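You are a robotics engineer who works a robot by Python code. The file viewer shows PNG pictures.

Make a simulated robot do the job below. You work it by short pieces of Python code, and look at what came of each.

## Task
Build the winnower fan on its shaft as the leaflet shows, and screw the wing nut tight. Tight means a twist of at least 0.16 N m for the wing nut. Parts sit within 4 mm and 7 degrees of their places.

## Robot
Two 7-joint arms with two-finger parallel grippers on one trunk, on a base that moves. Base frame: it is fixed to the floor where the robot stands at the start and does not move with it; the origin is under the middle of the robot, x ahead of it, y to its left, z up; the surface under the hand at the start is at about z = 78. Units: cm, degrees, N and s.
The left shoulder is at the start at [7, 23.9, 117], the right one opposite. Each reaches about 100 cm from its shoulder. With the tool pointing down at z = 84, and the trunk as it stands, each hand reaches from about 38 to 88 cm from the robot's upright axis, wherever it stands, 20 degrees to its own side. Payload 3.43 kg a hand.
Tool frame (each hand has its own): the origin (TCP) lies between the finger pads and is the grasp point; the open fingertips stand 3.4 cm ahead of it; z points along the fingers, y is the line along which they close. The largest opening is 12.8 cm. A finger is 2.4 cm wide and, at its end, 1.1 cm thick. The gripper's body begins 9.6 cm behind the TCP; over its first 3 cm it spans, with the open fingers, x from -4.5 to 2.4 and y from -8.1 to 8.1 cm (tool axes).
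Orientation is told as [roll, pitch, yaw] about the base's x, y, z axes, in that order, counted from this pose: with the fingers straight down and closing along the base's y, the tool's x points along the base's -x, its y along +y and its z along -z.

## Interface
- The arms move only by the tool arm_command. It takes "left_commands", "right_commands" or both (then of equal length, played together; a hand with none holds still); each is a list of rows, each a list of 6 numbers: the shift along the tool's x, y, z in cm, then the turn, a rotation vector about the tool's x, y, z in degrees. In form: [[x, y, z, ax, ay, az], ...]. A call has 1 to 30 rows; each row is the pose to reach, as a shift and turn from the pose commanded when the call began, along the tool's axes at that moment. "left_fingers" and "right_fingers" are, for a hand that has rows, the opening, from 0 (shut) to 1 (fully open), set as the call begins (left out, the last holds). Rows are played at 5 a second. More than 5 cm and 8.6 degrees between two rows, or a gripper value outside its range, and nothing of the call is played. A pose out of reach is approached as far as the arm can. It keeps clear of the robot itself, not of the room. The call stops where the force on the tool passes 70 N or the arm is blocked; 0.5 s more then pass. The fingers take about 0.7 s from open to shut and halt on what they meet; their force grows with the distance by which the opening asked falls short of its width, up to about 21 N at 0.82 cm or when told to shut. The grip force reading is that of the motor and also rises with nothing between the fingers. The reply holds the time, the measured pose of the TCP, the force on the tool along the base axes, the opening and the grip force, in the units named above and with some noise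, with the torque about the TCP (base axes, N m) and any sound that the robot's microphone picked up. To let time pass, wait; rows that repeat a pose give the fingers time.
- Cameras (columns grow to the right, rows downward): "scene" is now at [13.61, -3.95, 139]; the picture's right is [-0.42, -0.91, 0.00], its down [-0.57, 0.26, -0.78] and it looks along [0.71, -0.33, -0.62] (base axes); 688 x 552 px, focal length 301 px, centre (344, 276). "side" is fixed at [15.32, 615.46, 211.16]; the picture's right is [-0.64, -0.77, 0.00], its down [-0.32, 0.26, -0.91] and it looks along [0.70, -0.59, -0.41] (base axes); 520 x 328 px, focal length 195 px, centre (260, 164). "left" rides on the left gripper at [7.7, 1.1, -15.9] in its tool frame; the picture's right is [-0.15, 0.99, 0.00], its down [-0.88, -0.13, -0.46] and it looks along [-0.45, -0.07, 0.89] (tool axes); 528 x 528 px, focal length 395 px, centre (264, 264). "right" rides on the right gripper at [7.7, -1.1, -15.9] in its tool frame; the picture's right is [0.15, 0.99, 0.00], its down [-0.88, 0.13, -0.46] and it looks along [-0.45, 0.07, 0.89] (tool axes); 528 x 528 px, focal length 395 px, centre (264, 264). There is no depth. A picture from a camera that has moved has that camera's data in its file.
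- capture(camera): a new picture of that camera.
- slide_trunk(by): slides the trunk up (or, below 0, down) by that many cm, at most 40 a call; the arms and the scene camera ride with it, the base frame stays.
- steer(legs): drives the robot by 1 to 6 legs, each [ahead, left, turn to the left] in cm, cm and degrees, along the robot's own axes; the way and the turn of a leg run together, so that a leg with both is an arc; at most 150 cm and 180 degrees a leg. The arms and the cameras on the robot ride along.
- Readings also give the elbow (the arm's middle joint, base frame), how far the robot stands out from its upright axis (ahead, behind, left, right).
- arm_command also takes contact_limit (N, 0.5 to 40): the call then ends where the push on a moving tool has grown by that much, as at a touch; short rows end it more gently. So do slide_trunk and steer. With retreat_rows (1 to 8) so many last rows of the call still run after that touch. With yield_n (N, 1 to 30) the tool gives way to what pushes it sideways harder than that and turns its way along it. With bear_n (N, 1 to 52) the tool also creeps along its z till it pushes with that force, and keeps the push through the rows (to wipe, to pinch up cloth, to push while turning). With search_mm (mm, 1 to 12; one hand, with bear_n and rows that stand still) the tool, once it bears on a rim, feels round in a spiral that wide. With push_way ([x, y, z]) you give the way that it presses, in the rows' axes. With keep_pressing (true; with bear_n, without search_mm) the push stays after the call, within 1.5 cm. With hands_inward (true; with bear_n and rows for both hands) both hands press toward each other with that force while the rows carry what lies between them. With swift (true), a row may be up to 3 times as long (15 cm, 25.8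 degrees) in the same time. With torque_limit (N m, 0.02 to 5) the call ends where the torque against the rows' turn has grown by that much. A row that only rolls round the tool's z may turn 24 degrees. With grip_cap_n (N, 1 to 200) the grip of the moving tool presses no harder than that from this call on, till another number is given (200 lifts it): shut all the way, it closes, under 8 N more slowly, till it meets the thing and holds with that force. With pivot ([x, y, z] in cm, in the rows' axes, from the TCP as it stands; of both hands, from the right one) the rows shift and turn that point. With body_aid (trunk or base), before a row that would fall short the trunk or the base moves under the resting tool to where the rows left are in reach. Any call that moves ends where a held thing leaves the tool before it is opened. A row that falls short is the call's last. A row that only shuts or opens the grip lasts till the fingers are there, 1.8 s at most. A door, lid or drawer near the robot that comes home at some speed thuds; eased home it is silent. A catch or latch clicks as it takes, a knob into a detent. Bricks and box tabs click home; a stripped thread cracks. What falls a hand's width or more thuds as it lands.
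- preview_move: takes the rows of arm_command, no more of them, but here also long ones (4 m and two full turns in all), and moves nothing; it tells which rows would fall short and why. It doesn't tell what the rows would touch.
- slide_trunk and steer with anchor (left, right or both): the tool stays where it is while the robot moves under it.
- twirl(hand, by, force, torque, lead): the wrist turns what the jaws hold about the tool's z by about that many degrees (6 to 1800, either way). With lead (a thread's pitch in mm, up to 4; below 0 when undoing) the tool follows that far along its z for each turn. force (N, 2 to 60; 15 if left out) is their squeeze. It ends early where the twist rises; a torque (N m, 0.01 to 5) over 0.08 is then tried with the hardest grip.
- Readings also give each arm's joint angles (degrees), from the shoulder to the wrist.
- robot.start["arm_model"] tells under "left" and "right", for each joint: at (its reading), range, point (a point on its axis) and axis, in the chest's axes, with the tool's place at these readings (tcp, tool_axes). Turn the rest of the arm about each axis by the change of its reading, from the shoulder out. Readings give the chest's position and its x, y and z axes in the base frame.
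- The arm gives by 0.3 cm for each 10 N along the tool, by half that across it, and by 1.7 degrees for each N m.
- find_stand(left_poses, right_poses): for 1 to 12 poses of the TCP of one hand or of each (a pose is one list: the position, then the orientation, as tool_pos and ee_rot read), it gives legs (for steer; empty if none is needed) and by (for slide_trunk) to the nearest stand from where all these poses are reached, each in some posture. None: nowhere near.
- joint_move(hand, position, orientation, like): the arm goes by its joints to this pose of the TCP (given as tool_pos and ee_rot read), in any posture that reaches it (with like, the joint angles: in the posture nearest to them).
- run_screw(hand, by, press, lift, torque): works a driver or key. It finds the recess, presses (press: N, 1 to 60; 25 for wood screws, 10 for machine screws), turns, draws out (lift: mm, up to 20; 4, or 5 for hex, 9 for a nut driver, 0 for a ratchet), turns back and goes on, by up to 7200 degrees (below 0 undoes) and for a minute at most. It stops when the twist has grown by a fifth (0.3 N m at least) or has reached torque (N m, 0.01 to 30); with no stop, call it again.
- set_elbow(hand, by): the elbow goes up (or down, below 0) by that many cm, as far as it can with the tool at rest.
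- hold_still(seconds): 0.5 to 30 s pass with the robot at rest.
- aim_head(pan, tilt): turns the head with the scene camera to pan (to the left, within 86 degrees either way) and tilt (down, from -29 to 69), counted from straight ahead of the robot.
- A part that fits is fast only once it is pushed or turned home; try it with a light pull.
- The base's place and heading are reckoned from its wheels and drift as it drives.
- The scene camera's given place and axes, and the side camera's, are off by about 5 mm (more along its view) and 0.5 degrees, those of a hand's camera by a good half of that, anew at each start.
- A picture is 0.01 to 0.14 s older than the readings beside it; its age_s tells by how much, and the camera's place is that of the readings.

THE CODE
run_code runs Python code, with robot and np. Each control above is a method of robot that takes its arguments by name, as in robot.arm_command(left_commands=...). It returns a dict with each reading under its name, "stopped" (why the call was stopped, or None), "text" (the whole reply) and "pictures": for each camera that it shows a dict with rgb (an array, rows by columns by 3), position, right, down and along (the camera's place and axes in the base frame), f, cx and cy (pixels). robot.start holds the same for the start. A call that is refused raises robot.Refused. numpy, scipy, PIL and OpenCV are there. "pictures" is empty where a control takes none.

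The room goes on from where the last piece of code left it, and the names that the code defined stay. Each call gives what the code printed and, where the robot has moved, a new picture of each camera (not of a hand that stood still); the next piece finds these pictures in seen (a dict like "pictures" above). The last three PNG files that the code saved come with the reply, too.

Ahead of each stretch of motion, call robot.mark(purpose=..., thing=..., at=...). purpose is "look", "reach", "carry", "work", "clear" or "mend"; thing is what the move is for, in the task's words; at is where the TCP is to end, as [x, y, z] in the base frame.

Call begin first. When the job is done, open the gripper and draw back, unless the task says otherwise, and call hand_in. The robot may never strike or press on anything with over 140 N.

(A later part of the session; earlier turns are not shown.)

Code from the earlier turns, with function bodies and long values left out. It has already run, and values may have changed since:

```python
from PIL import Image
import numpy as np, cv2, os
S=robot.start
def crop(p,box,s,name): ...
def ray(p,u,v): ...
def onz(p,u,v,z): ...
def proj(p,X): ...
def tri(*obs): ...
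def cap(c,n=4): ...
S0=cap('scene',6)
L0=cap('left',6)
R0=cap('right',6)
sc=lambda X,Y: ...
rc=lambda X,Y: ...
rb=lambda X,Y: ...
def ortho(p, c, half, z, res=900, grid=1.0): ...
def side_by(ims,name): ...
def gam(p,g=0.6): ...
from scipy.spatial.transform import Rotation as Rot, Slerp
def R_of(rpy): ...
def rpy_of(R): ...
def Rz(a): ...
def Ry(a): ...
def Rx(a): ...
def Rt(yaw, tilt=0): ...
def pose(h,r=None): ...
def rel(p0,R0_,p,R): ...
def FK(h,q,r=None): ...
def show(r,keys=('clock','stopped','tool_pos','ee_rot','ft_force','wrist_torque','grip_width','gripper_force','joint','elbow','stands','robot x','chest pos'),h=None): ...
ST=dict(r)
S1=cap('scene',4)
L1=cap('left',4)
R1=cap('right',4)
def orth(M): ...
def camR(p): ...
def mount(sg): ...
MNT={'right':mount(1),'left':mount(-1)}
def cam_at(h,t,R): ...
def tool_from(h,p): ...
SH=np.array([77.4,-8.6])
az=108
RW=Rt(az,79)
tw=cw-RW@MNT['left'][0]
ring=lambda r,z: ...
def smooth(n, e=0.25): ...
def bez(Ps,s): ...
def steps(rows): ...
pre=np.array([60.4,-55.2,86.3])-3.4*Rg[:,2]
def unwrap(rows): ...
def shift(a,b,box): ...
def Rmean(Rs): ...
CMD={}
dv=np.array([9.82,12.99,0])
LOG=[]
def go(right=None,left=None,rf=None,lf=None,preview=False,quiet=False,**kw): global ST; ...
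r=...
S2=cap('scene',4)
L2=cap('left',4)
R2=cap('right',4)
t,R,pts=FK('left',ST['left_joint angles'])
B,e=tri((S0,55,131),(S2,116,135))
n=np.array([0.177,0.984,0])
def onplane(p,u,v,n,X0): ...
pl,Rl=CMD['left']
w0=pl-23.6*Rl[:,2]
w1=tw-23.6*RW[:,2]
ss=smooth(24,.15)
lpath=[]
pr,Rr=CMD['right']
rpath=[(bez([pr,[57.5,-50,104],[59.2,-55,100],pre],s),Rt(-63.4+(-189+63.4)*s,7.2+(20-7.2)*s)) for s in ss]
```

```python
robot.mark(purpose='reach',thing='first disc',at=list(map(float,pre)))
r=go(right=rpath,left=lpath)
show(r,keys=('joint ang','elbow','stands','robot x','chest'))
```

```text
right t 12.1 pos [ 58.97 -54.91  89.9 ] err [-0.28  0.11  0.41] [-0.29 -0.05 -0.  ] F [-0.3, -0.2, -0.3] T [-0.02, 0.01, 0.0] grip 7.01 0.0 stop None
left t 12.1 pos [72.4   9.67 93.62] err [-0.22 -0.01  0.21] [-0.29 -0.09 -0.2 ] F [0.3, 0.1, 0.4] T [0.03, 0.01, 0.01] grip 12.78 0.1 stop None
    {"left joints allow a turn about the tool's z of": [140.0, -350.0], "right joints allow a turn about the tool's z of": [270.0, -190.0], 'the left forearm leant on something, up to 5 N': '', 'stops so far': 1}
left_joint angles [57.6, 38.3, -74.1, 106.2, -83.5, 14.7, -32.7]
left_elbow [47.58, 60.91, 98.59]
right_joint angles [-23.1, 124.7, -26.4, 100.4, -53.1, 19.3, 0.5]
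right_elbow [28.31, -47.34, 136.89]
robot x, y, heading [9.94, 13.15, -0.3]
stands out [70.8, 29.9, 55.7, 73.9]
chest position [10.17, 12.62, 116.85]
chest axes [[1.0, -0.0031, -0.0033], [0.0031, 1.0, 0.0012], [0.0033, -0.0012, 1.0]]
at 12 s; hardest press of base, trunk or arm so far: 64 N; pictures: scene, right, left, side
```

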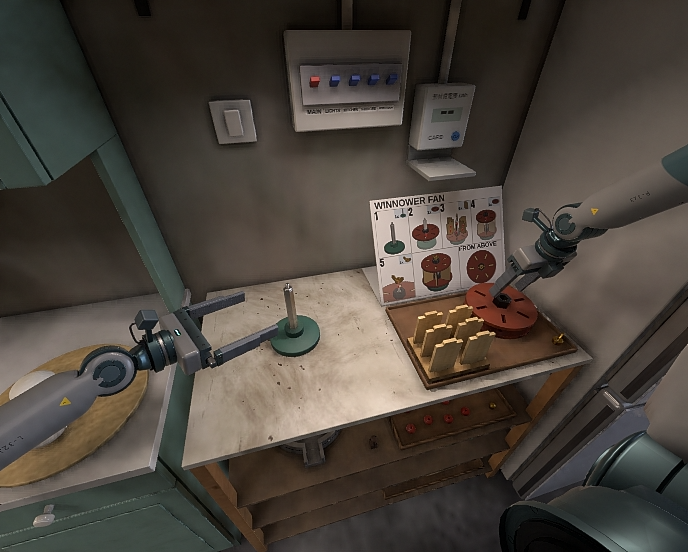

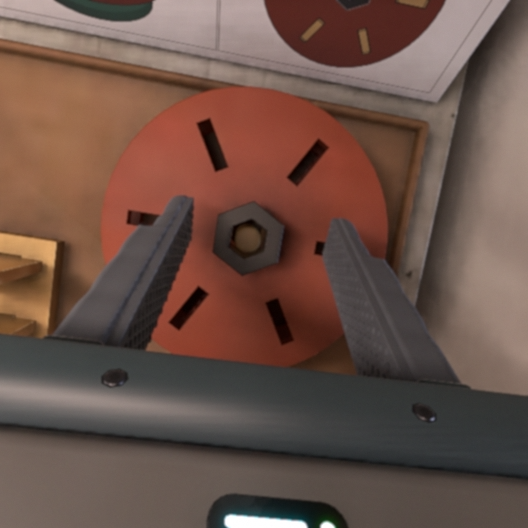

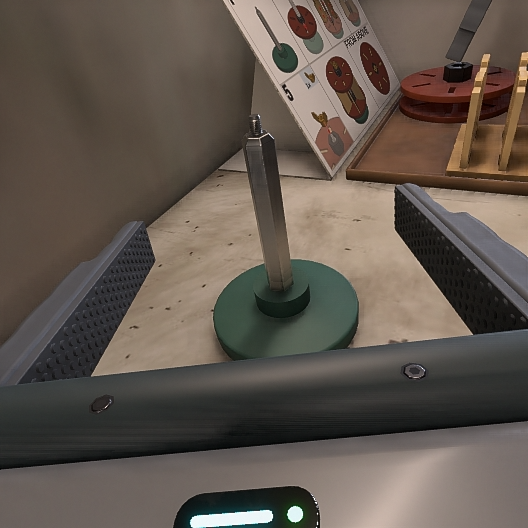

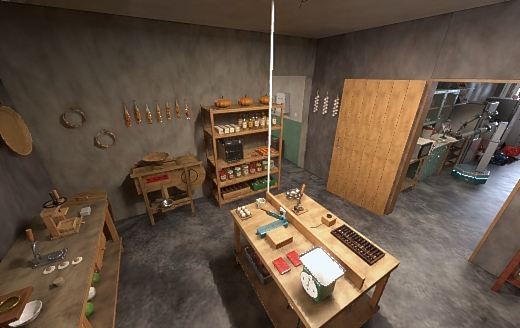

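```python
S3=cap('scene',4);L3=cap('left',4);R3=cap('right',4)
for h,p in (('left',L3),('right',R3)):
    t,R=tool_from(h,p);print(h,t-CMD[h][0],Rot.from_matrix(R@CMD[h][1].T).as_rotvec(degrees=True))
print(tri((S3,287.5,283),(L3,254,116)),tri((S3,293.5,328),(L3,281,289)))
crop(gam(L3,.7),(200,100,375,375),4,'a.png')
crop(gam(R3,.8),(95,80,395,380),4,'b.png')
crop(gam(L3,.7),(385,20,528,190),7,'c.png')
```

```text
left [-0.39 -0.02  0.14] [-0.18 -0.04  0.14]
right [-0.19  0.13  0.4 ] [-0.48  0.13 -0.16]
(array([75.62, -1.29, 96.01]), [array([-0.2, -0.9]), array([2.3, 2.4])]) (array([75.63, -1.15, 81.21]), [array([ 0.1, -0.8]), array([1.3, 1.8])])
at 12 s; hardest press of base, trunk or arm so far: 64 N; pictures: a.png, b.png, c.png
```

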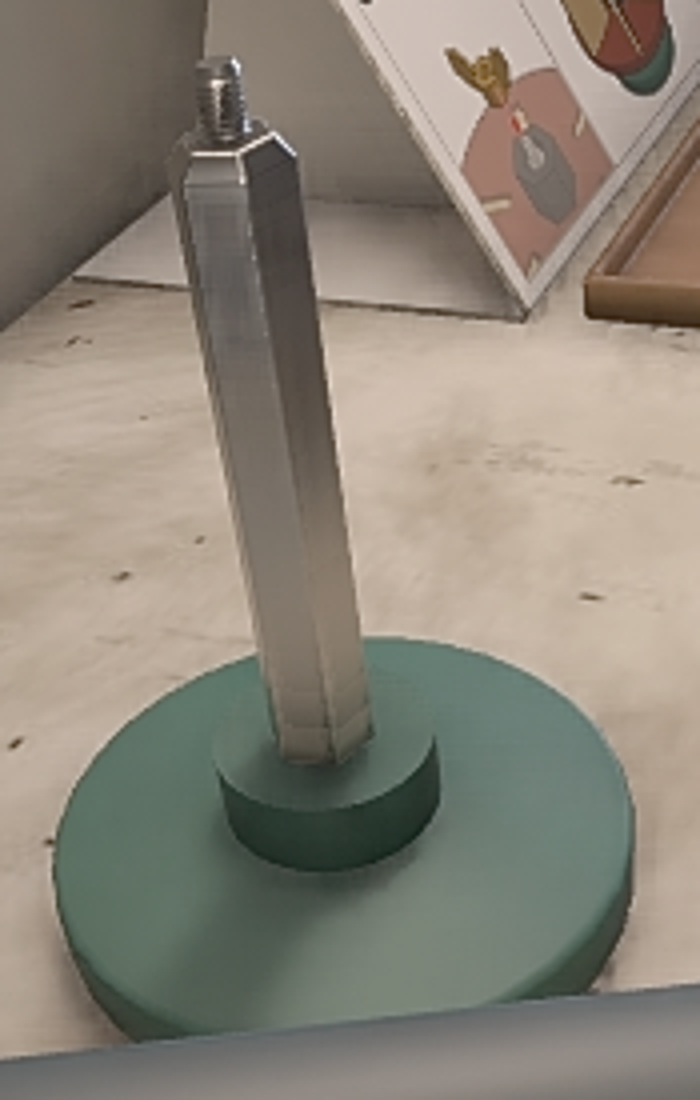

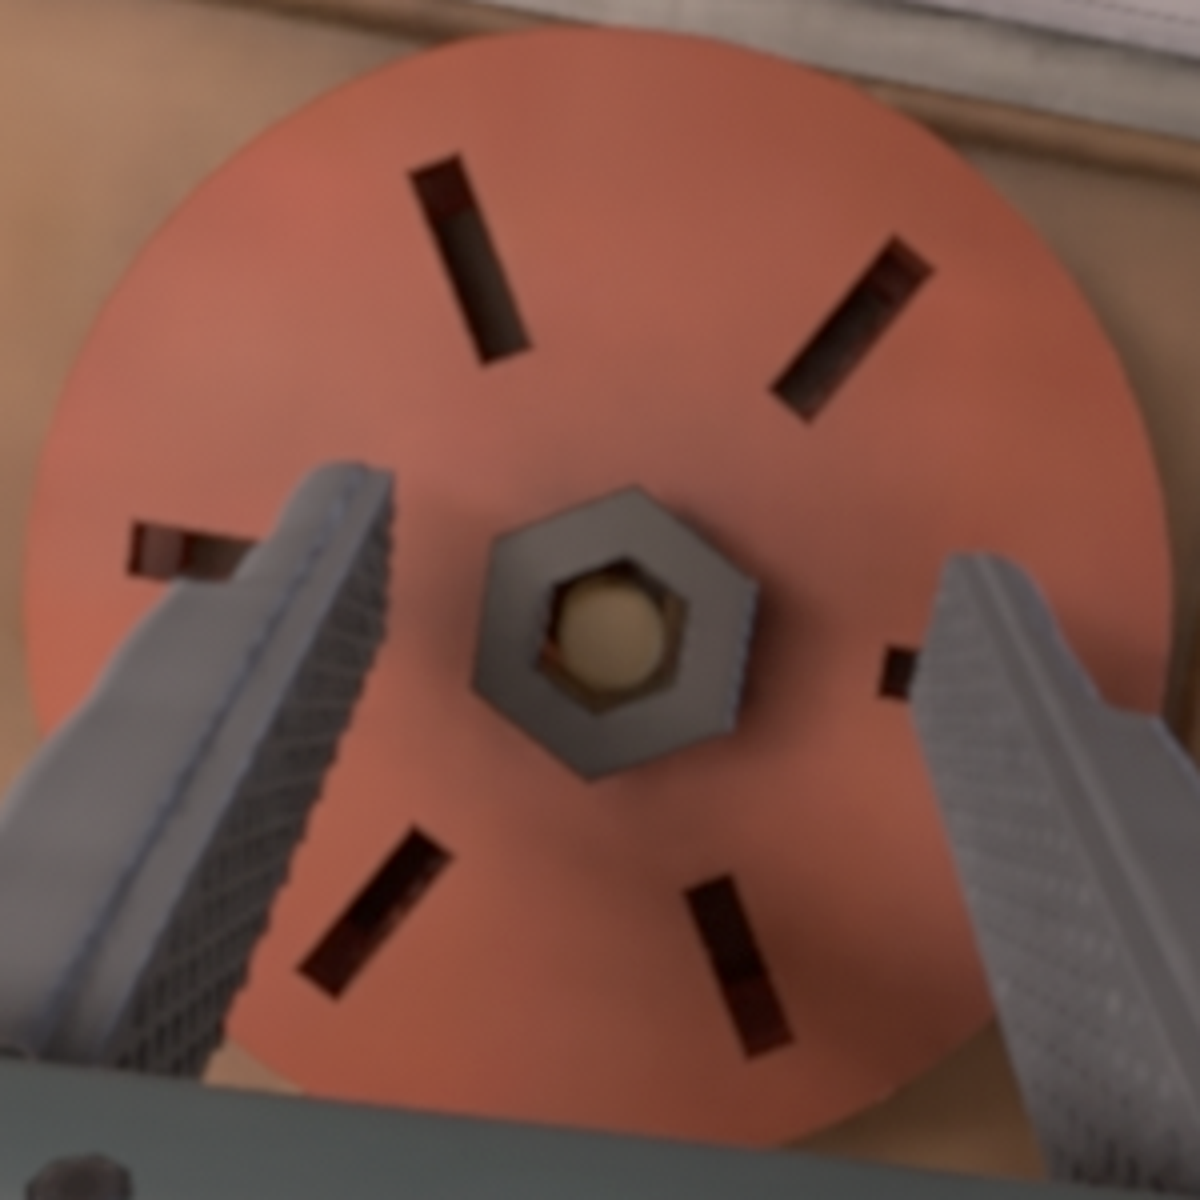

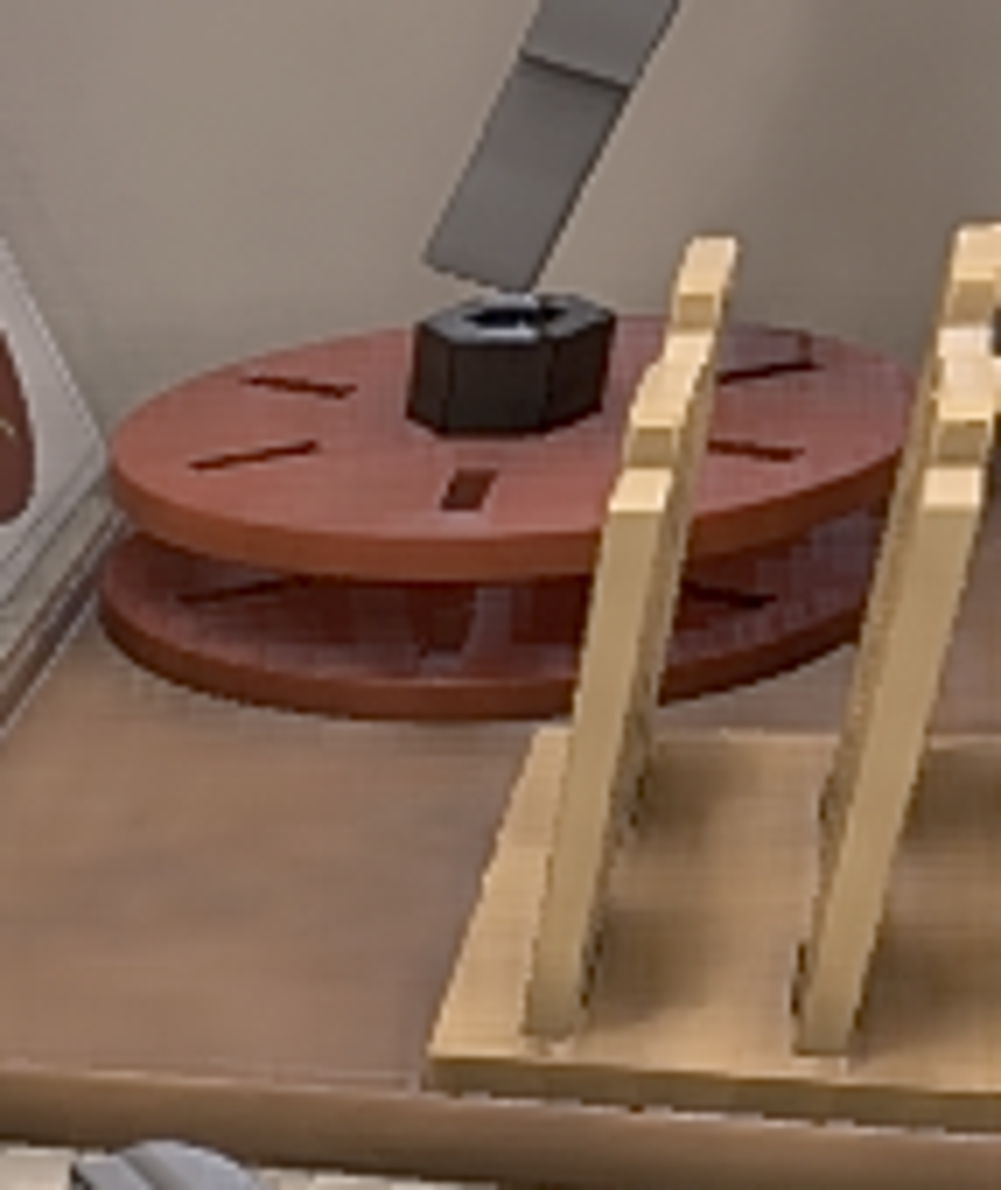

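```python
src=r'''
import numpy as np, cv2
from scipy.spatial.transform import Rotation as Rot
from scipy.optimize import least_squares
from scipy.ndimage import map_coordinates, gaussian_filter1d
from PIL import Image, ImageDraw
def rv(v): return cv2.Rodrigues(np.radians(np.asarray(v,float)))[0]
def rz(a):
    a=np.radians(a);c,s=np.cos(a),np.sin(a);return np.array([[c,-s,0],[s,c,0],[0,0,1.]])
class E:
    def __init__(s): s.P=[];s.T=[];s.pol=[];s.name=[];s.sol=[]
    def seg(s,a,b,n,name,pol=0,m=0.12):
        a=np.array(a,float);b=np.array(b,float);t=np.linspace(m,1-m,n)[:,None];d=b-a
        s.P.append(a+t*d);s.T.append(np.tile(d/np.linalg.norm(d),(n,1)));s.pol+=[pol]*n;s.name+=[name]*n
    def circ(s,r,z,n,name,pol=0):
        a=np.arange(n)*2*np.pi/n;s.P.append(np.stack([r*np.cos(a),r*np.sin(a),0*a+z],1));s.T.append(np.stack([-np.sin(a),np.cos(a),0*a],1));s.pol+=[pol]*n;s.name+=[name]*n
    def poly(s,pts,n,name,pol=0,m=0.12):
        for i in range(len(pts)): s.seg(pts[i],pts[(i+1)%len(pts)],n[i] if hasattr(n,'__len__') else n,name,pol,m)
    def prism(s,ap,z0,z1,n):
        a=np.arange(n)*2*np.pi/n;s.sol.append((np.vstack([np.stack([np.cos(a),np.sin(a),0*a],1),[[0,0,1],[0,0,-1]]]),np.r_[np.full(n,ap),z1,-z0]))
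    def box(s,lo,hi): s.sol.append((np.vstack([np.eye(3),-np.eye(3)]),np.r_[hi,-np.array(lo,float)]))
    def done(s): s.P=np.vstack(s.P);s.T=np.vstack(s.T);s.pol=np.array(s.pol);s.name=np.array(s.name);return s
def hexp(ap,z):
    a=np.radians(30+60*np.arange(6));return np.stack([ap/np.cos(np.pi/6)*np.cos(a),ap/np.cos(np.pi/6)*np.sin(a),0*a+z],1)
def disc(d):
    R,t,r0,r1,w,ah,hh,ab=d;e=E()
    e.circ(R,0,90,'rim');e.circ(R,-t,60,'rimb')
    for k in range(6): e.poly(np.array([[r0,-w/2,0],[r1,-w/2,0],[r1,w/2,0],[r0,w/2,0]])@rz(60*k).T,[8,3,8,3],'slot',1,.2)
    e.poly(hexp(ah,hh),6,'hub');e.poly(hexp(ah,0),5,'hubb',1);e.poly(hexp(ab,hh),4,'bore',0,.2)
    for a,b in zip(hexp(ah,0),hexp(ah,hh)): e.seg(a,b,3,'hubv',0,.25)
    e.prism(R-.03,-t,0,48);e.prism(ah,0,hh,6);return e.done()
def stand(d):
    Rb,hc,Rc,a,H,ch,a2,rs,Ht,tb=d;e=E()
    e.circ(Rb,-hc,70,'base');e.circ(Rb,-hc-tb,50,'baseb');e.circ(Rc,0,36,'collar');e.circ(Rc,-hc,36,'collarb')
    for p,q in zip(hexp(a,0),hexp(a,H-ch)): e.seg(p,q,20,'hexv',0,.04)
    e.poly(hexp(a,H-ch),3,'hexc',0,.25);e.poly(hexp(a2,H),3,'hext',0,.25);e.poly(hexp(a,0),3,'hexb',0,.25);e.circ(rs,Ht,12,'stud')
    e.prism(Rb-.02,-hc-tb,-hc,48);e.prism(Rc,-hc,0,32);e.prism(a,0,H-ch,6);e.prism(a2,H-ch,H,6);e.prism(rs,H,Ht,16);return e.done()
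def vane(d):
    # origin: middle of lower shoulder line; x along the width
    W,T,H,tw,th,tw2,th2=d;e=E();T=T/2
    for x0,x1,z,n in ((-W/2,-tw/2,H,4),(tw/2,W/2,H,4),(-tw/2,tw/2,H+th,7)):
        e.poly([[x0,-T,z],[x1,-T,z],[x1,T,z],[x0,T,z]],[n,2,n,2],'vtop' if z>H else 'vsh',0,.25)
    for y in (-T,T):
        for x in (-W/2,W/2): e.seg([x,y,0],[x,y,H],14,'vside',0,.05)
        for sg in (-1,1):
            e.seg([sg*tw/2,y,H],[sg*tw/2,y,H+th],2,'vtabv',0,.3);e.seg([sg*tw2/2,y,0],[sg*tw2/2,y,-th2],2,'vlowv',0,.3);e.seg([sg*tw2/2,y,0],[sg*W/2,y,0],4,'vlowsh',0,.2)
        e.seg([-tw2/2,y,-th2],[tw2/2,y,-th2],7,'vlow',0,.15)
    for sg in (-1,1): e.seg([sg*W/2,-T,0],[sg*W/2,T,0],2,'vlowend',0,.35)
    e.box([-W/2,-T,0],[W/2,T,H]);e.box([-tw/2,-T,H],[tw/2,T,H+th]);e.box([-tw2/2,-T,-th2],[tw2/2,T,0]);return e.done()
def fingers(d):
    o,w,z=d;e=E()
    for sg in (-1,1):
        y=sg*o/2
        e.seg([-w/2,y,z],[w/2,y,z],8,'ftip');e.seg([-w/2,y,z],[-w/2,y,z-5],12,'fback',0,.05);e.seg([w/2,y,z],[w/2,y+sg*.6,z],3,'fend',0,.3)
    return e.done()
def finger_solids(o,g=0.12):
    e=E()
    for sg in (-1,1):
        for z0,z1,th,w in ((-0.3,3.4+g,1.25,1.22),(-9.6,-0.3,1.95,1.45)):
            ys=sorted([sg*(o/2-g*.5),sg*(o/2+th+g)]);e.box([-w-g,ys[0],z0],[w+g,ys[1],z1])
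    e.box([-4.6,-9,-16],[2.55,9,-9.4]);return e.sol
def tsol(sol,R,t): return [(n@R.T,d+(n@R.T)@t) for n,d in sol]
def hidden(X,C,sols,eps=0.035):
    D=C-X;h=np.zeros(len(X),bool)
    for n,d in sols:
        a=D@n.T;b=(d-eps)-X@n.T
        with np.errstate(divide='ignore',invalid='ignore'): t=b/a
        lo=np.where(a<0,t,-np.inf).max(1);hi=np.where(a>0,t,np.inf).min(1)
        h|=(np.maximum(lo,0)<np.minimum(hi,1))
    return h
def pj(c,X):
    Y=(X-c[0])@c[1];return Y[...,:2]/Y[...,2:3]*c[2]+c[3]
def lin(p):
    if 'lin' not in p: p['lin']=(p['rgb']/255.)**2.2
    return p['lin']
def search(p,uv,nrm,tan,pol,rng,thr=0.05):
    L=lin(p);s=np.arange(-rng-1.5,rng+1.51,.25)
    prof=0
    for k in (-.7,0,.7):
        q=uv[:,None]+nrm[:,None]*s[None,:,None]+k*tan[:,None]-.5
        prof=prof+np.stack([map_coordinates(L[...,c],[q[...,1],q[...,0]],order=1,mode='nearest') for c in range(3)],-1)/3
    g=gaussian_filter1d(prof,2.0,axis=1,order=1,mode='nearest')*4
    sc=prof.mean(1,keepdims=True)+.01;g=g/sc
    m=np.sqrt((g**2).mean(-1));m=np.where(pol[:,None]*g[...,0]<0,0,m)
    pk=(m[:,1:-1]>m[:,:-2])&(m[:,1:-1]>=m[:,2:])&(np.abs(s[1:-1])<=rng)
    w=np.where(pk,m[:,1:-1]*np.exp(-.5*(s[1:-1]/(rng*.7))**2),0);i=w.argmax(1)+1;r=np.arange(len(uv))
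    a,b,c=m[r,i-1],m[r,i],m[r,i+1];off=s[i]+.25*.5*(a-c)/np.minimum(a-2*b+c,-1e-9)
    return off,(w.max(1)>0)&(b>thr),b
class Fit:
    """params: name -> [value, prior mean, sigma]; views: dicts with p, cam(V), items [(model fn(V)->E, pose fn(V)->(R,t), names or None)], occ fn(V)"""
    def __init__(s): s.par={};s.views=[];s.extra=[]
    def add(s,n,v,sig,mean=None):
        v=np.atleast_1d(np.array(v,float));s.par[n]=[v,v.copy() if mean is None else np.array(mean,float),np.broadcast_to(np.array(sig,float),v.shape).copy()]
    @property
    def V(s): return {k:v[0] for k,v in s.par.items()}
    def visible(s,vw,V):
        c=vw['cam'](V);its=[(m(V),po(V),nm) for m,po,nm in vw['items']]
        sols=sum([tsol(e.sol,*Rt) for e,Rt,nm in its],[]);occ=vw['occ'](V) if vw.get('occ') else []
        out=[];H,W=vw['p']['rgb'].shape[:2]
        for e,(R,t),nm in its:
            X=e.P@R.T+t;uv=pj(c,X);tan=pj(c,X+.01*e.T@R.T)-uv;ln=np.linalg.norm(tan,axis=1);tan/=ln[:,None]+1e-12
            ok=(uv>3).all(1)&(uv[:,0]<W-3)&(uv[:,1]<H-3)&(((X-c[0])@c[1][:,2])>1)&~hidden(X,c[0],sols+(occ if e.sol else []))
            if nm is not None: ok&=np.isin(e.name,nm)
            if vw.get('mask') is not None: ok&=vw['mask'](uv)
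            out.append((ok,uv,tan,e))
        return out
    def match(s,rng):
        V=s.V
        for vw in s.views:
            vw['m']=[]
            for ok,uv,tan,e in s.visible(vw,V):
                idx=np.where(ok)[0]
                if not len(idx): vw['m'].append((idx,np.zeros((0,2)),np.zeros((0,2)),np.zeros(0)));continue
                nrm=np.stack([-tan[:,1],tan[:,0]],1)[idx]
                off,g,b=search(vw['p'],uv[idx],nrm,tan[idx],e.pol[idx],max(1.,rng*vw.get('rs',1)),vw.get('thr',.05))
                vw['m'].append((idx[g],(uv[idx]+off[:,None]*nrm)[g],nrm[g],np.minimum(1,b[g]/.15)))
    def vres(s,vw,V,cache=None):
        c=vw['cam'](V);out=[np.zeros(0)]
        for (m,po,nm),(idx,uv,nrm,w) in zip(vw['items'],vw['m']):
            if not len(idx): continue
            R,t=po(V);out.append(((pj(c,m(V).P[idx]@R.T+t)-uv)*nrm).sum(1)*w)
        return np.concatenate(out)
    def solve(s,it=3):
        keys=[(k,i) for k,v in s.par.items() for i in range(len(v[0])) if v[2][i]>0];col={k:j for j,k in enumerate(keys)}
        class Tr(dict):
            def __getitem__(d,k): d.used.add(k);return dict.__getitem__(d,k)
        fs=[((lambda V,vw=vw:s.vres(vw,V)),vw.get('sig',.6),True) for vw in s.views]+[(f,1.,rob) for f,rob in s.extra]
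        for _ in range(it):
            sg=np.array([s.par[k][2][i] for k,i in keys]);A=np.diag(1/sg**2);b=np.array([s.par[k][0][i]-s.par[k][1][i] for k,i in keys])/sg**2
            for f,sig,rob in fs:
                V=Tr(s.V);V.used=set();r=f(V)
                if not len(r):continue
                ks=[k for k in keys if k[0] in V.used];J=np.zeros((len(r),len(ks)));V=s.V
                for j,(k,i) in enumerate(ks):
                    V[k][i]+=1e-4;J[:,j]=(f(V)-r)/1e-4;V[k][i]-=1e-4
                w=(1/(1+(r/(.5 if sig!=1. else 2))**2) if rob else 1+0*r)/sig**2;ix=[col[k] for k in ks]
                A[np.ix_(ix,ix)]+=J.T@(J*w[:,None]);b[ix]+=J.T@(w*r)
            dx=-np.linalg.solve(A,b)
            for (k,i),x in zip(keys,dx): s.par[k][0][i]+=x
        s.cov=np.linalg.inv(A);s.keys=keys;sd=np.sqrt(np.diag(s.cov));s.sd={k:np.zeros(len(v[0])) for k,v in s.par.items()}
        for (k,i),x in zip(keys,sd): s.sd[k][i]=x
    def run(s,rngs=(5,3,2,1.5,1.5),it=2):
        for r in rngs: s.match(r);s.solve(it)
    def report(s,names=None):
        for k in names or s.par: print(k,np.array2string(s.par[k][0],precision=3),'+-',np.array2string(s.sd[k],precision=2))
        V=s.V;print(' '.join('%s:%d/%.2f'%(vw['name'],len(r),np.median(np.abs(r))*1.48 if len(r) else 0) for vw in s.views for r in [s.vres(vw,V)]))
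    def draw(s,name,box=None,size=800,g=.7):
        vw=[v for v in s.views if v['name']==name][0];vis=s.visible(vw,s.V);U=np.vstack([uv[ok] for ok,uv,t,e in vis]);T=np.vstack([t[ok] for ok,uv,t,e in vis])
        if box is None: box=tuple(np.r_[U.min(0)-8,U.max(0)+8].astype(int))
        k=size/max(box[2]-box[0],box[3]-box[1]);im=Image.fromarray((255*(vw['p']['rgb']/255.)**g).astype(np.uint8)).crop(box);im=im.resize((int(im.width*k),int(im.height*k)),Image.BICUBIC);d=ImageDraw.Draw(im)
        for u,t in zip((U-box[:2])*k,T): d.line([tuple(u-2*t),tuple(u+2*t)],fill=(0,255,255))
        return im
_c={}
def memo(f,d):
    k=(f.__name__,tuple(d))
    if k not in _c:
        if len(_c)>400:_c.clear()
        _c[k]=f(d)
    return _c[k]
'''
open('vis.py','w').write(src);exec(src)
def pose6(n): return lambda V:(rv([V[n][4],V[n][5],0])@rz(V[n][3]),V[n][:3])
mD=lambda V:memo(disc,V['dD']);mS=lambda V:memo(stand,V['dS']);mV=lambda V:memo(vane,V['dV'])
def epo(V,ep,t,R):
    if ep is None: return t,R
    e=V[ep];Q=rz(e[2]);c=np.array([50.,0,0]);return Q@(t-c)+c+[e[0],e[1],0],Q@R
def hand_pose(V,name,t,R,ep=None):
    e=V['n'+name];return epo(V,ep,t+e[:3],rv(e[3:])@R)
def hcam(V,h,t,R):
    m,M=MNT[h];e=V['m'+h];return (t+R@(m+e[:3]),R@rv(e[3:])@M,394.8*(1+V['f'+h][0]),np.array([264.,264]))
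def add_hand_view(F,name,p,h,t,R,opening,items,ep=None,sp=.08,sr=.1,fing=True,**kw):
    F.add('n'+name,np.zeros(6),[sp]*3+[sr]*3)
    hp=lambda V:hand_pose(V,name,t,R,ep)
    its=list(items)
    if fing:
        F.add('o'+name,[opening],.03)
        its.append((lambda V:memo(fingers,(V['o'+name][0],*V['dF'])),lambda V:hp(V)[::-1],None))
    vw=dict(name=name,p=p,cam=lambda V:hcam(V,h,*hp(V)),items=its,occ=lambda V:tsol(finger_solids(opening),*hp(V)[::-1]),hp=hp,**kw);F.views.append(vw);return vw
def add_scene_view(F,name,p,items,ep=None,sp=.03,sr=.04,**kw):
    F.add('n'+name,np.zeros(6),[sp]*3+[sr]*3);C=camR(p)
    def cam(V):
        e=V['mscene'];t,R=hand_pose(V,name,p['position']+C@e[:3],C@rv(e[3:]),ep);return (t,R,p['f']*(1+V['fscene'][0]),np.array([p['cx'],p['cy']]))
    vw=dict(name=name,p=p,cam=cam,items=items,rs=.6,**kw);F.views.append(vw);return vw
def hp_avg(h,p,r):
    a,b=tool_from(h,p),pose(h,r);return (a[0]+b[0])/2,Rmean([a[1],b[1]])
print([ (l[0],l[2]) for l in LOG])
for p in (S1,S2,S3): print(p['position'],p['along'],p['right'])
# first look: disc in the close picture
F=Fit()
for h in ('left','right'): F.add('m'+h,np.zeros(6),[.3]*3+[.35]*3);F.add('f'+h,[0],0)
F.add('dF',[2.4,3.4],[.05,.03])
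F.add('dD',[9,1,4.4,7.5,.8,2,2,1.05],[0,0,.3,.3,.2,.3,0,.2]);F.add('D1',[60.4,-55.1,82,21,0,0],[2,2,2,10,0,0])
add_hand_view(F,'R3',R3,'right',*hp_avg('right',R3,ST),7.0,[(mD,pose6('D1'),['rim','slot','hub','bore'])])
a_=F.draw('R3',(90,70,400,380),700)
F.run((10,8,5,3,2,1.5));F.report();side_by([a_,F.draw('R3',(90,70,400,380),700)],'a.png')
```

```text
[('right', array([ 56.22, -42.27, 106.55])), ('left', array([ 72.61,  10.23, 103.75])), ('right', array([ 58.97, -54.91,  89.9 ])), ('left', array([72.4 ,  9.67, 93.62]))]
[ 23.43   9.04 139.  ] [ 0.71 -0.33 -0.62] [-0.42 -0.91  0.  ]
[ 23.44   8.88 138.89] [ 0.71 -0.33 -0.62] [-0.42 -0.91 -0.  ]
[ 23.34   8.99 138.9 ] [ 0.71 -0.33 -0.62] [-0.42 -0.91  0.  ]
mleft [0. 0. 0. 0. 0. 0.] +- [0.3  0.3  0.3  0.35 0.35 0.35]
fleft [0.] +- [0.]
mright [-0.123  0.13   0.2   -0.076  0.202 -0.115] +- [0.09 0.06 0.1  0.15 0.26 0.17]
fright [0.] +- [0.]
dF [2.329 3.398] +- [0.03 0.03]
dD [9.    1.    4.412 7.603 0.913 2.014 2.    0.912] +- [0.   0.   0.09 0.09 0.02 0.03 0.   0.02]
D1 [ 60.458 -55.287  82.098  19.474   0.      0.   ] +- [0.09 0.08 0.14 0.19 0.   0.  ]
nR3 [-0.     0.    -0.     0.001 -0.01   0.   ] +- [0.08 0.08 0.08 0.1  0.1  0.1 ]
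oR3 [7.015] +- [0.03]
R3:109/0.26
at 12 s; hardest press of base, trunk or arm so far: 64 N; pictures: a.png
```

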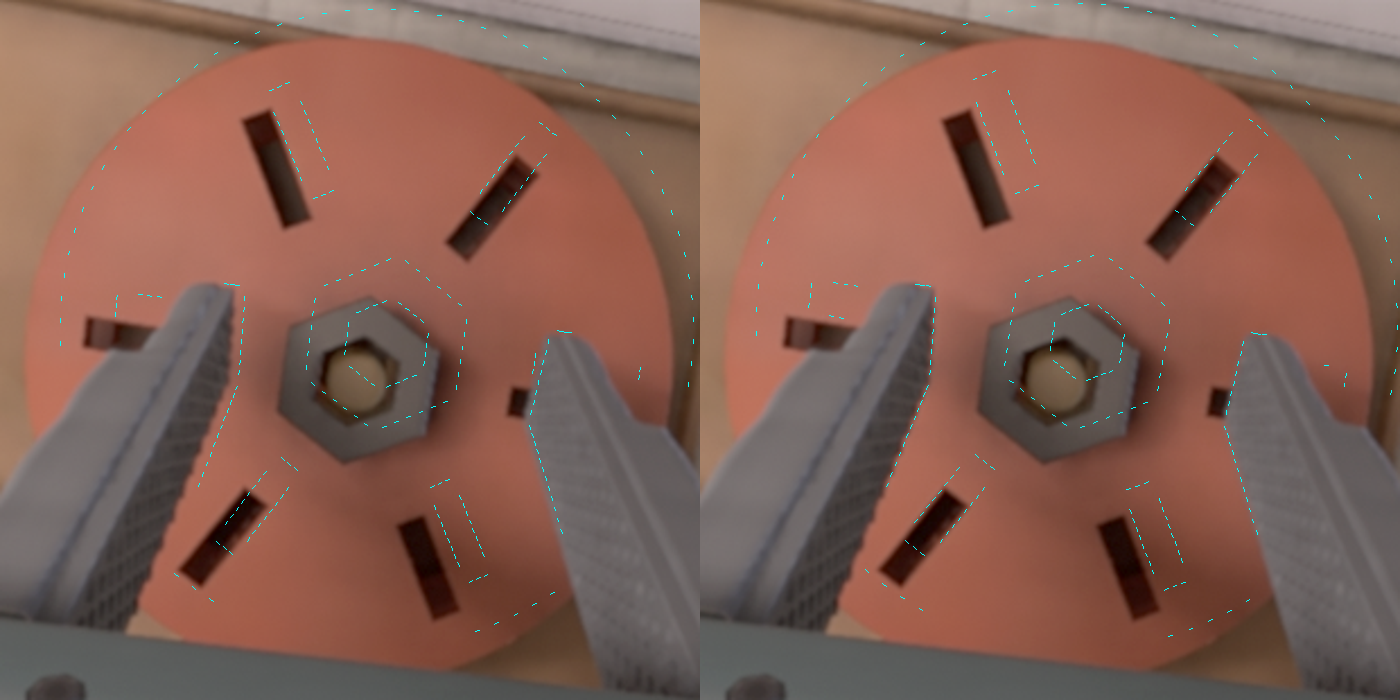

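```python
def vw_(F,n): return [v for v in F.views if v['name']==n][0]
def ptobs(F,view,fn,uv,sig=1.0):
    vw=vw_(F,view);uv=np.array(uv,float)
    F.extra.append((lambda V:(pj(vw['cam'](V),fn(V))-uv)/sig,True))
def mp(n,x):
    def f(V):
        R,t=pose6(n)(V);return R@np.array(x(V) if callable(x) else x,float)+t
    return f
F=Fit()
for h in ('left','right'): F.add('m'+h,np.zeros(6),[.3]*3+[.35]*3);F.add('f'+h,[0],0)
F.add('mscene',np.zeros(6),[.5,.5,.8,.5,.5,.5]);F.add('fscene',[0],0)
F.add('e0',[0,0,0],[.5,.5,.5]);F.add('e1',[0,0,0],[.3,.3,.3])
F.add('dF',[2.4,3.4],[.05,.03])
F.add('dD',[9,1,4.5,7.5,.8,2,2,1.05],[.3,.2,.3,.3,.2,.3,.3,.2]);F.add('D1',[59.6,-54.3,82,20,0,0],[2,2,2,10,.3,.3])
F.add('dS',[6.3,1.6,2.4,1,12.5,.4,.8,.4,14,1.4],[.3,.4,.2,.1,1,.2,.2,.05,1,.3]);F.add('SA',[77.4,-8.6,80.8,34,0,0],[2,2,2,10,0,0]);F.add('SB',[75.6,-1.2,81,34,0,0],[2,2,2,10,0,0])
F.extra.append((lambda V:(V['SA'][2:3]-V['SB'][2:3])/.002,False))
F.add('dV',[6.4,.7,8.8,2.9,1,2.9,1],[.3,.1,.5,.2,.2,0,0])
ex,ey=np.array([.984,-.177]),np.array([.177,.984])
for i in range(3):
    for j in range(2):
        F.add('V%d%d'%(i,j),[*(np.array([50.1,-36])+4.2*i*ex+8*j*ey),79.6,80,0,0],[2,2,2,5,3,3])
VN=['V%d%d'%(i,j) for i in range(3) for j in range(2)]
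F.extra.append((lambda V:np.array([V[n][2]-V['V00'][2] for n in VN[1:]])/.02,False))
iD=lambda nm=None:(mD,pose6('D1'),nm or ['rim','slot','hub','bore'])
iS=lambda n:(mS,pose6(n),['base','baseb','collar','collarb','hexv','hext','hexc','hexb','stud'])
iV=[(mV,pose6(n),['vtop','vsh','vside']) for n in VN]
def avg_pose(ps): return np.mean([p[0] for p in ps],0),Rmean([p[1] for p in ps])
ST1=dict(right_tool_pos=[53.76,-26.87,108.43],right_ee_rot=[.1,.1,0],left_tool_pos=[75.58,10.34,106.23],left_ee_rot=[0,.1,0])
ST2=dict(right_tool_pos=[56.22,-42.27,106.55],right_ee_rot=[.2,7.2,-63.4],left_tool_pos=[72.61,10.23,103.75],left_ee_rot=[-.3,25.5,33.6]);ST3=dict(ST)
add_hand_view(F,'R0',R0,'right',*hp_avg('right',R0,S),12.8,[iD()]+iV,'e0')
add_hand_view(F,'R1',R1,'right',*hp_avg('right',R1,ST1),12.8,[iD(),iS('SA')]+iV,'e1')
add_hand_view(F,'R2',R2,'right',*hp_avg('right',R2,ST2),7.0,[iD()]+iV)
add_hand_view(F,'R3',R3,'right',*hp_avg('right',R3,ST3),7.0,[iD()])
add_hand_view(F,'L0',L0,'left',*hp_avg('left',L0,S),12.8,[iS('SA')],'e0')
add_hand_view(F,'L1',L1,'left',*hp_avg('left',L1,ST1),12.8,[iS('SA')],'e1')
add_hand_view(F,'L2',L2,'left',*hp_avg('left',L2,ST2),12.8,[iS('SA')])
add_hand_view(F,'L3',L3,'left',*hp_avg('left',L3,ST3),12.8,[iS('SB'),iD(['rim','rimb','slot','hub','hubb','hubv'])]+iV)
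add_scene_view(F,'S0',S0,[iS('SA'),iD(['rim','slot'])]+iV,'e0')
add_scene_view(F,'S1',S1,[iS('SA'),iD(['rim','slot'])]+iV,'e1')
add_scene_view(F,'S2',S2,[iS('SA'),iD(['rim','slot'])]+iV)
add_scene_view(F,'S3',S3,[iS('SB')]+iV)
for vw in F.views: vw['m']=[(np.zeros(0,int),)*4 for _ in vw['items']]
nx=len(F.extra)
def near(view,fns,uv,sig=1.):
    c=vw_(F,view)['cam'](F.V);i=np.argmin([np.linalg.norm(pj(c,f(F.V))-uv) for f in fns]);ptobs(F,view,fns[i],uv,sig)
slots=[mp('D1',lambda V,k=k:rz(60*k)@[(V['dD'][2]+V['dD'][3])/2,0,0]) for k in range(6)];hub=mp('D1',lambda V:[0,0,V['dD'][6]])
cr=lambda o,s,L:[(o[0]+x/s,o[1]+y/s) for x,y in L]
for v,L in (('R3',cr((95,80),4,[(470,260),(852,330),(375,912),(738,966)])),('R2',[(203,237),(257,251),(270,299),(234,331),(184,321)]),('R1',[(24,121),(50,179),(18,212)]),('R0',cr((20,80),4,[(540,605),(600,785),(470,890)])),('L3',cr((385,20),7,[(300,384),(255,455),(468,489)])),('S0',cr((335,270),7,[(727,277),(594,202),(860,152),(865,250)]))):
    for uv in L: near(v,slots,uv)
for v,uv in (('R3',(248.3,238.7)),('R2',(217,291)),('L3',(458.3,65.1)),('S0',(440.3,289.3)),('S2',(502.5,298.1)),('S1',(504,298.5))): ptobs(F,v,hub,uv)
tabs=[mp(n,lambda V:[0,0,V['dV'][2]+V['dV'][4]]) for n in VN]
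for v,L in (('R0',[(293,231),(278.6,268.6),(265.4,302.4),(351.4,290),(335.6,322)]),('S0',[(406.7,321.4),(399.6,308.9),(392.9,297.1),(372.9,328.3),(367.1,315),(361.7,302.9)]),('R1',cr((90,45),5.5,[(372,282),(315,558),(885,463),(803,725),(733,952)]))):
    for uv in L: near(v,tabs,uv)
for v,n,tip,col in (('S0','SA',(254.3,265.3),(264.8,307.5)),('L0','SA',(215.5,329.2),(230.3,252.8)),('L1','SA',(8,240),(90,183)),('L2','SA',None,(104,206)),('R1','SA',None,(369,335)),('S1','SA',(320,274.5),(322.5,317)),('S2','SA',(318.5,274),(321,316.5)),('S3','SB',(287.5,283),(293.5,328)),('L3','SB',(254.3,116.5),(281.3,286))):
    if tip: ptobs(F,v,mp(n,lambda V:[0,0,V['dS'][8]]),tip,1.5)
    ptobs(F,v,mp(n,[0,0,0]),col,1.5)
F.solve(10);F.report([k for k in F.par if k[0] not in 'no'])
print([np.round(np.linalg.norm(f(F.V)),1) for f,_ in F.extra[nx:]])
side_by([F.draw(n,size=500) for n in ('R0','R1','R2')],'a.png');side_by([F.draw('L0',(160,170,310,350),500),F.draw('L1',(0,100,180,280),500),F.draw('L3',(190,100,380,380),500)],'b.png')
```

```text
mleft [-0.089 -0.289  0.025  0.503 -0.074  0.14 ] +- [0.2  0.21 0.2  0.19 0.22 0.26]
fleft [0.] +- [0.]
mright [-0.013  0.046 -0.046 -0.16  -0.056 -0.138] +- [0.17 0.16 0.21 0.23 0.24 0.25]
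fright [0.] +- [0.]
mscene [-0.283 -0.297 -0.555  0.254  0.084  0.09 ] +- [0.35 0.38 0.39 0.29 0.26 0.26]
fscene [0.] +- [0.]
e0 [-0.114  0.048 -0.09 ] +- [0.19 0.13 0.23]
e1 [0.032 0.103 0.059] +- [0.16 0.14 0.2 ]
dF [2.4 3.4] +- [0.05 0.03]
dD [9.    1.    4.383 7.383 0.8   2.    2.063 1.05 ] +- [0.3  0.2  0.22 0.22 0.2  0.3  0.13 0.2 ]
D1 [ 59.444 -54.402  82.825  19.465   0.004  -0.001] +- [0.08 0.09 0.26 0.33 0.28 0.28]
dS [ 6.3    1.6    2.4    1.    12.5    0.4    0.8    0.4   14.625  1.4  ] +- [0.3  0.4  0.2  0.1  1.   0.2  0.2  0.05 0.17 0.3 ]
SA [76.612 -8.748 81.375 34.     0.     0.   ] +- [ 0.2   0.17  0.26 10.    0.    0.  ]
SB [76.357 -1.234 81.375 34.     0.     0.   ] +- [ 0.19  0.25  0.26 10.    0.    0.  ]
dV [6.4   0.7   8.848 2.9   1.008 2.9   1.   ] +- [0.3  0.1  0.43 0.2  0.2  0.   0.  ]
V00 [ 49.976 -35.984  79.728  80.     -0.007  -0.05 ] +- [0.51 0.51 0.48 5.   2.91 2.91]
V01 [ 51.377 -28.11   79.728  80.     -0.007  -0.054] +- [0.52 0.52 0.48 5.   2.91 2.91]
V10 [ 54.123 -36.722  79.729  80.     -0.008  -0.041] +- [0.51 0.51 0.48 5.   2.91 2.91]
V11 [ 55.56  -28.878  79.727  80.      0.003  -0.036] +- [0.52 0.52 0.48 5.   2.91 2.91]
V20 [ 58.28  -37.428  79.728  80.     -0.022  -0.032] +- [0.52 0.52 0.48 5.   2.91 2.91]
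V21 [ 59.646 -29.59   79.728  80.     -0.009  -0.052] +- [0.52 0.51 0.48 5.   2.91 2.91]
R0:0/0.00 R1:0/0.00 R2:0/0.00 R3:0/0.00 L0:0/0.00 L1:0/0.00 L2:0/0.00 L3:0/0.00 S0:0/0.00 S1:0/0.00 S2:0/0.00 S3:0/0.00
[np.float64(0.3), np.float64(0.2), np.float64(0.2), np.float64(0.3), np.float64(0.3), np.float64(0.3), np.float64(0.3), np.float64(0.4), np.float64(1.3), np.float64(0.4), np.float64(0.7), np.float64(0.7), np.float64(0.3), np.float64(0.4), np.float64(0.5), np.float64(0.4), np.float64(11.8), np.float64(0.5), np.float64(0.3), np.float64(0.2), np.float64(0.2), np.float64(0.2), np.float64(0.3), np.float64(3.1), np.float64(0.6), np.float64(0.6), np.float64(0.3), np.float64(0.4), np.float64(0.3), np.float64(0.4), np.float64(0.2), np.float64(0.4), np.float64(0.1), np.float64(0.1), np.float64(0.4), np.float64(0.5), np.float64(0.1), np.float64(0.2), np.float64(0.1), np.float64(0.3), np.float64(0.2), np.float64(0.0), np.float64(0.3), np.float64(0.0), np.float64(0.4), np.float64(0.4), np.float64(0.3), np.float64(0.5), np.float64(0.4), np.float64(0.7), np.float64(0.4), np.float64(0.3), np.float64(0.4), np.float64(0.3), np.float64(0.5), np.float64(0.6), np.float64(0.1), np.float64(0.7), np.float64(0.1), np.float64(0.3)]
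at 12 s; hardest press of base, trunk or arm so far: 64 N; pictures: a.png, b.png
```

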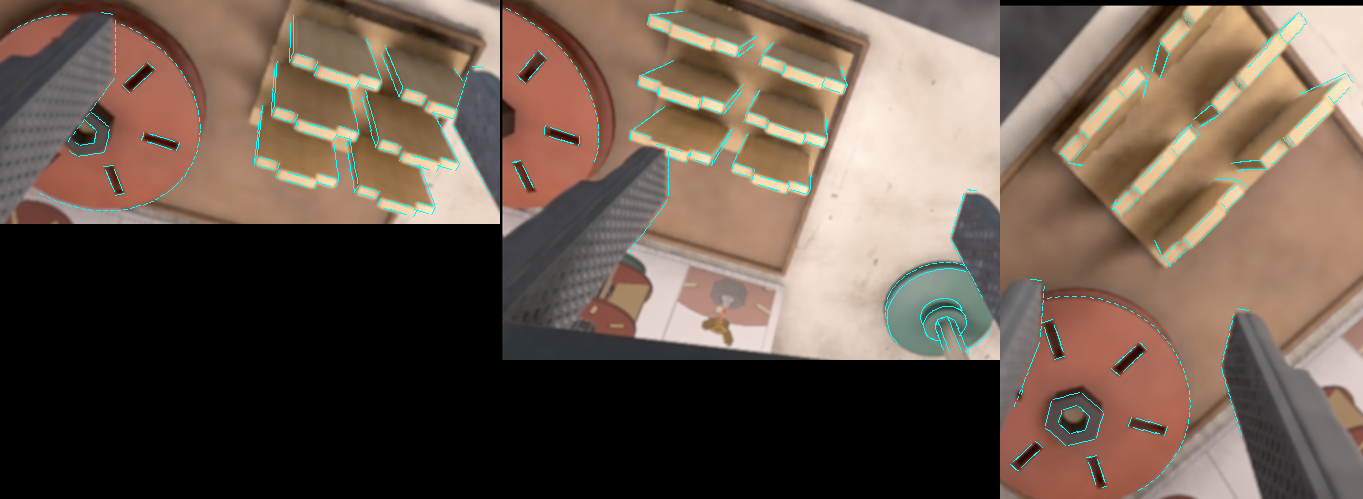

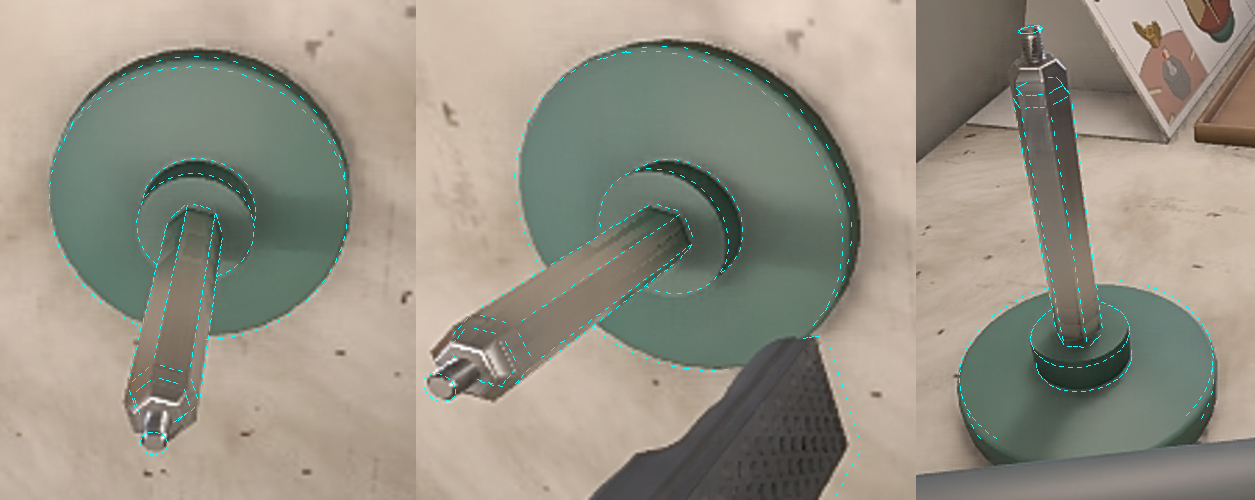

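```python
def fing_pt(F,view,x,uv,sig=.7):
    vw=vw_(F,view)
    def f(V):
        t,R=vw['hp'](V);return t+R@np.array(x,float)
    ptobs(F,view,f,uv,sig)
for x,uv in (([1.17,-6.4,3.4],(143.5,221.5)),([-1.17,-6.4,3.4],(155.3,259)),([1.17,6.4,3.4],(395,186)),([-1.17,6.4,3.4],(394.7,227))): fing_pt(F,'L3',x,uv)
F.add('dS',[6.45,1.8,2.45,1,13.4,.45,.8,.4,14.7,1.4],[.3,.4,.2,.1,1,.2,.2,.05,1,.3])
F.solve(4)
F.run((3,2.5))
F.extra=F.extra[:nx]
F.run((2,2,1.5,1.5,1.5));F.report([k for k in F.par if k[0] not in 'o'])
side_by([F.draw('R3',(90,70,400,380),750),F.draw('L3',(385,20,528,190),750)],'a.png');side_by([F.draw('L0',(160,170,310,350),700),F.draw('L3',(190,100,380,380),900)],'b.png');F.draw('R1',(90,45,310,245),1000).save('c.png')
```

```text
mleft [-0.165 -0.048  0.181  0.726 -0.139  0.044] +- [0.02 0.02 0.04 0.05 0.05 0.05]
fleft [0.] +- [0.]
mright [-0.007  0.074  0.157 -0.153 -0.069 -0.262] +- [0.02 0.02 0.04 0.05 0.07 0.05]
fright [0.] +- [0.]
mscene [-0.012 -0.407 -0.54   0.14  -0.209  0.221] +- [0.08 0.09 0.07 0.06 0.06 0.05]
fscene [0.] +- [0.]
e0 [-0.064 -0.103 -0.194] +- [0.06 0.05 0.06]
e1 [-0.006 -0.034 -0.008] +- [0.05 0.05 0.06]
dF [2.322 3.382] +- [0.01 0.03]
dD [8.955 0.937 4.342 7.445 0.897 1.907 2.223 1.031] +- [0.01 0.03 0.01 0.01 0.01 0.01 0.02 0.01]
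D1 [ 59.521 -54.474  82.551  19.635   0.063  -0.012] +- [0.05 0.06 0.06 0.07 0.08 0.07]
dS [ 6.411  2.451  2.374  0.996 12.939  0.338  0.74   0.389 13.995  1.614] +- [0.01 0.02 0.01 0.   0.03 0.02 0.01 0.01 0.03 0.03]
SA [76.717 -8.787 81.815 32.905  0.     0.   ] +- [0.04 0.04 0.06 0.34 0.   0.  ]
SB [76.15  -1.022 81.815 30.275  0.     0.   ] +- [0.05 0.05 0.06 0.49 0.   0.  ]
dV [6.121 0.747 8.894 3.007 0.879 2.9   1.   ] +- [0.01 0.   0.43 0.02 0.01 0.   0.  ]
V00 [ 49.883 -36.005  79.853  79.72    0.132  -0.071] +- [0.05 0.05 0.43 0.14 0.15 0.12]
V01 [ 51.317 -28.162  79.857  79.743   0.13   -0.104] +- [0.04 0.05 0.43 0.16 0.14 0.13]
V10 [ 54.147 -36.864  79.852  79.467  -0.588  -0.933] +- [0.04 0.05 0.43 0.13 0.16 0.12]
V11 [ 55.423 -28.913  79.849  79.473   0.113   0.038] +- [0.04 0.05 0.43 0.13 0.14 0.11]
V20 [ 58.128 -37.527  79.85   79.666  -0.089  -0.041] +- [0.05 0.05 0.43 0.16 0.14 0.15]
V21 [ 59.558 -29.66   79.847  79.54    0.092  -0.026] +- [0.04 0.04 0.43 0.14 0.13 0.13]
nR0 [-0.04   0.059  0.018 -0.052 -0.023 -0.011] +- [0.05 0.05 0.04 0.07 0.08 0.06]
nR1 [-0.001  0.03   0.065  0.087 -0.017  0.059] +- [0.05 0.05 0.04 0.06 0.07 0.06]
nR2 [-0.045  0.036  0.052 -0.006  0.064 -0.034] +- [0.04 0.05 0.04 0.08 0.07 0.05]
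nR3 [ 0.02  -0.014 -0.024 -0.014 -0.007  0.041] +- [0.05 0.06 0.05 0.09 0.09 0.07]
nL0 [-0.024 -0.014  0.005  0.031 -0.037 -0.004] +- [0.06 0.06 0.05 0.06 0.07 0.1 ]
nL1 [ 0.002 -0.069 -0.036 -0.017 -0.069 -0.003] +- [0.05 0.06 0.05 0.07 0.06 0.09]
nL2 [ 0.09  -0.072 -0.003 -0.115  0.045  0.031] +- [0.05 0.05 0.05 0.07 0.06 0.09]
nL3 [-0.002  0.044 -0.094  0.012  0.023  0.057] +- [0.05 0.06 0.04 0.06 0.06 0.06]
nS0 [ 0.009 -0.007 -0.007 -0.004  0.     0.002] +- [0.03 0.03 0.03 0.03 0.03 0.03]
nS1 [-0.     0.005  0.003  0.014 -0.007  0.002] +- [0.03 0.03 0.03 0.03 0.03 0.04]
nS2 [-0.009  0.002  0.006  0.    -0.003 -0.009] +- [0.03 0.03 0.03 0.03 0.03 0.03]
nS3 [ 0.    -0.    -0.001 -0.009  0.008  0.004] +- [0.03 0.03 0.03 0.03 0.03 0.03]
R0:621/0.16 R1:666/0.18 R2:641/0.18 R3:249/0.16 L0:304/0.23 L1:293/0.20 L2:263/0.22 L3:762/0.25 S0:874/0.23 S1:878/0.19 S2:873/0.20 S3:666/0.21
at 12 s; hardest press of base, trunk or arm so far: 64 N; pictures: a.png, b.png, c.png
```

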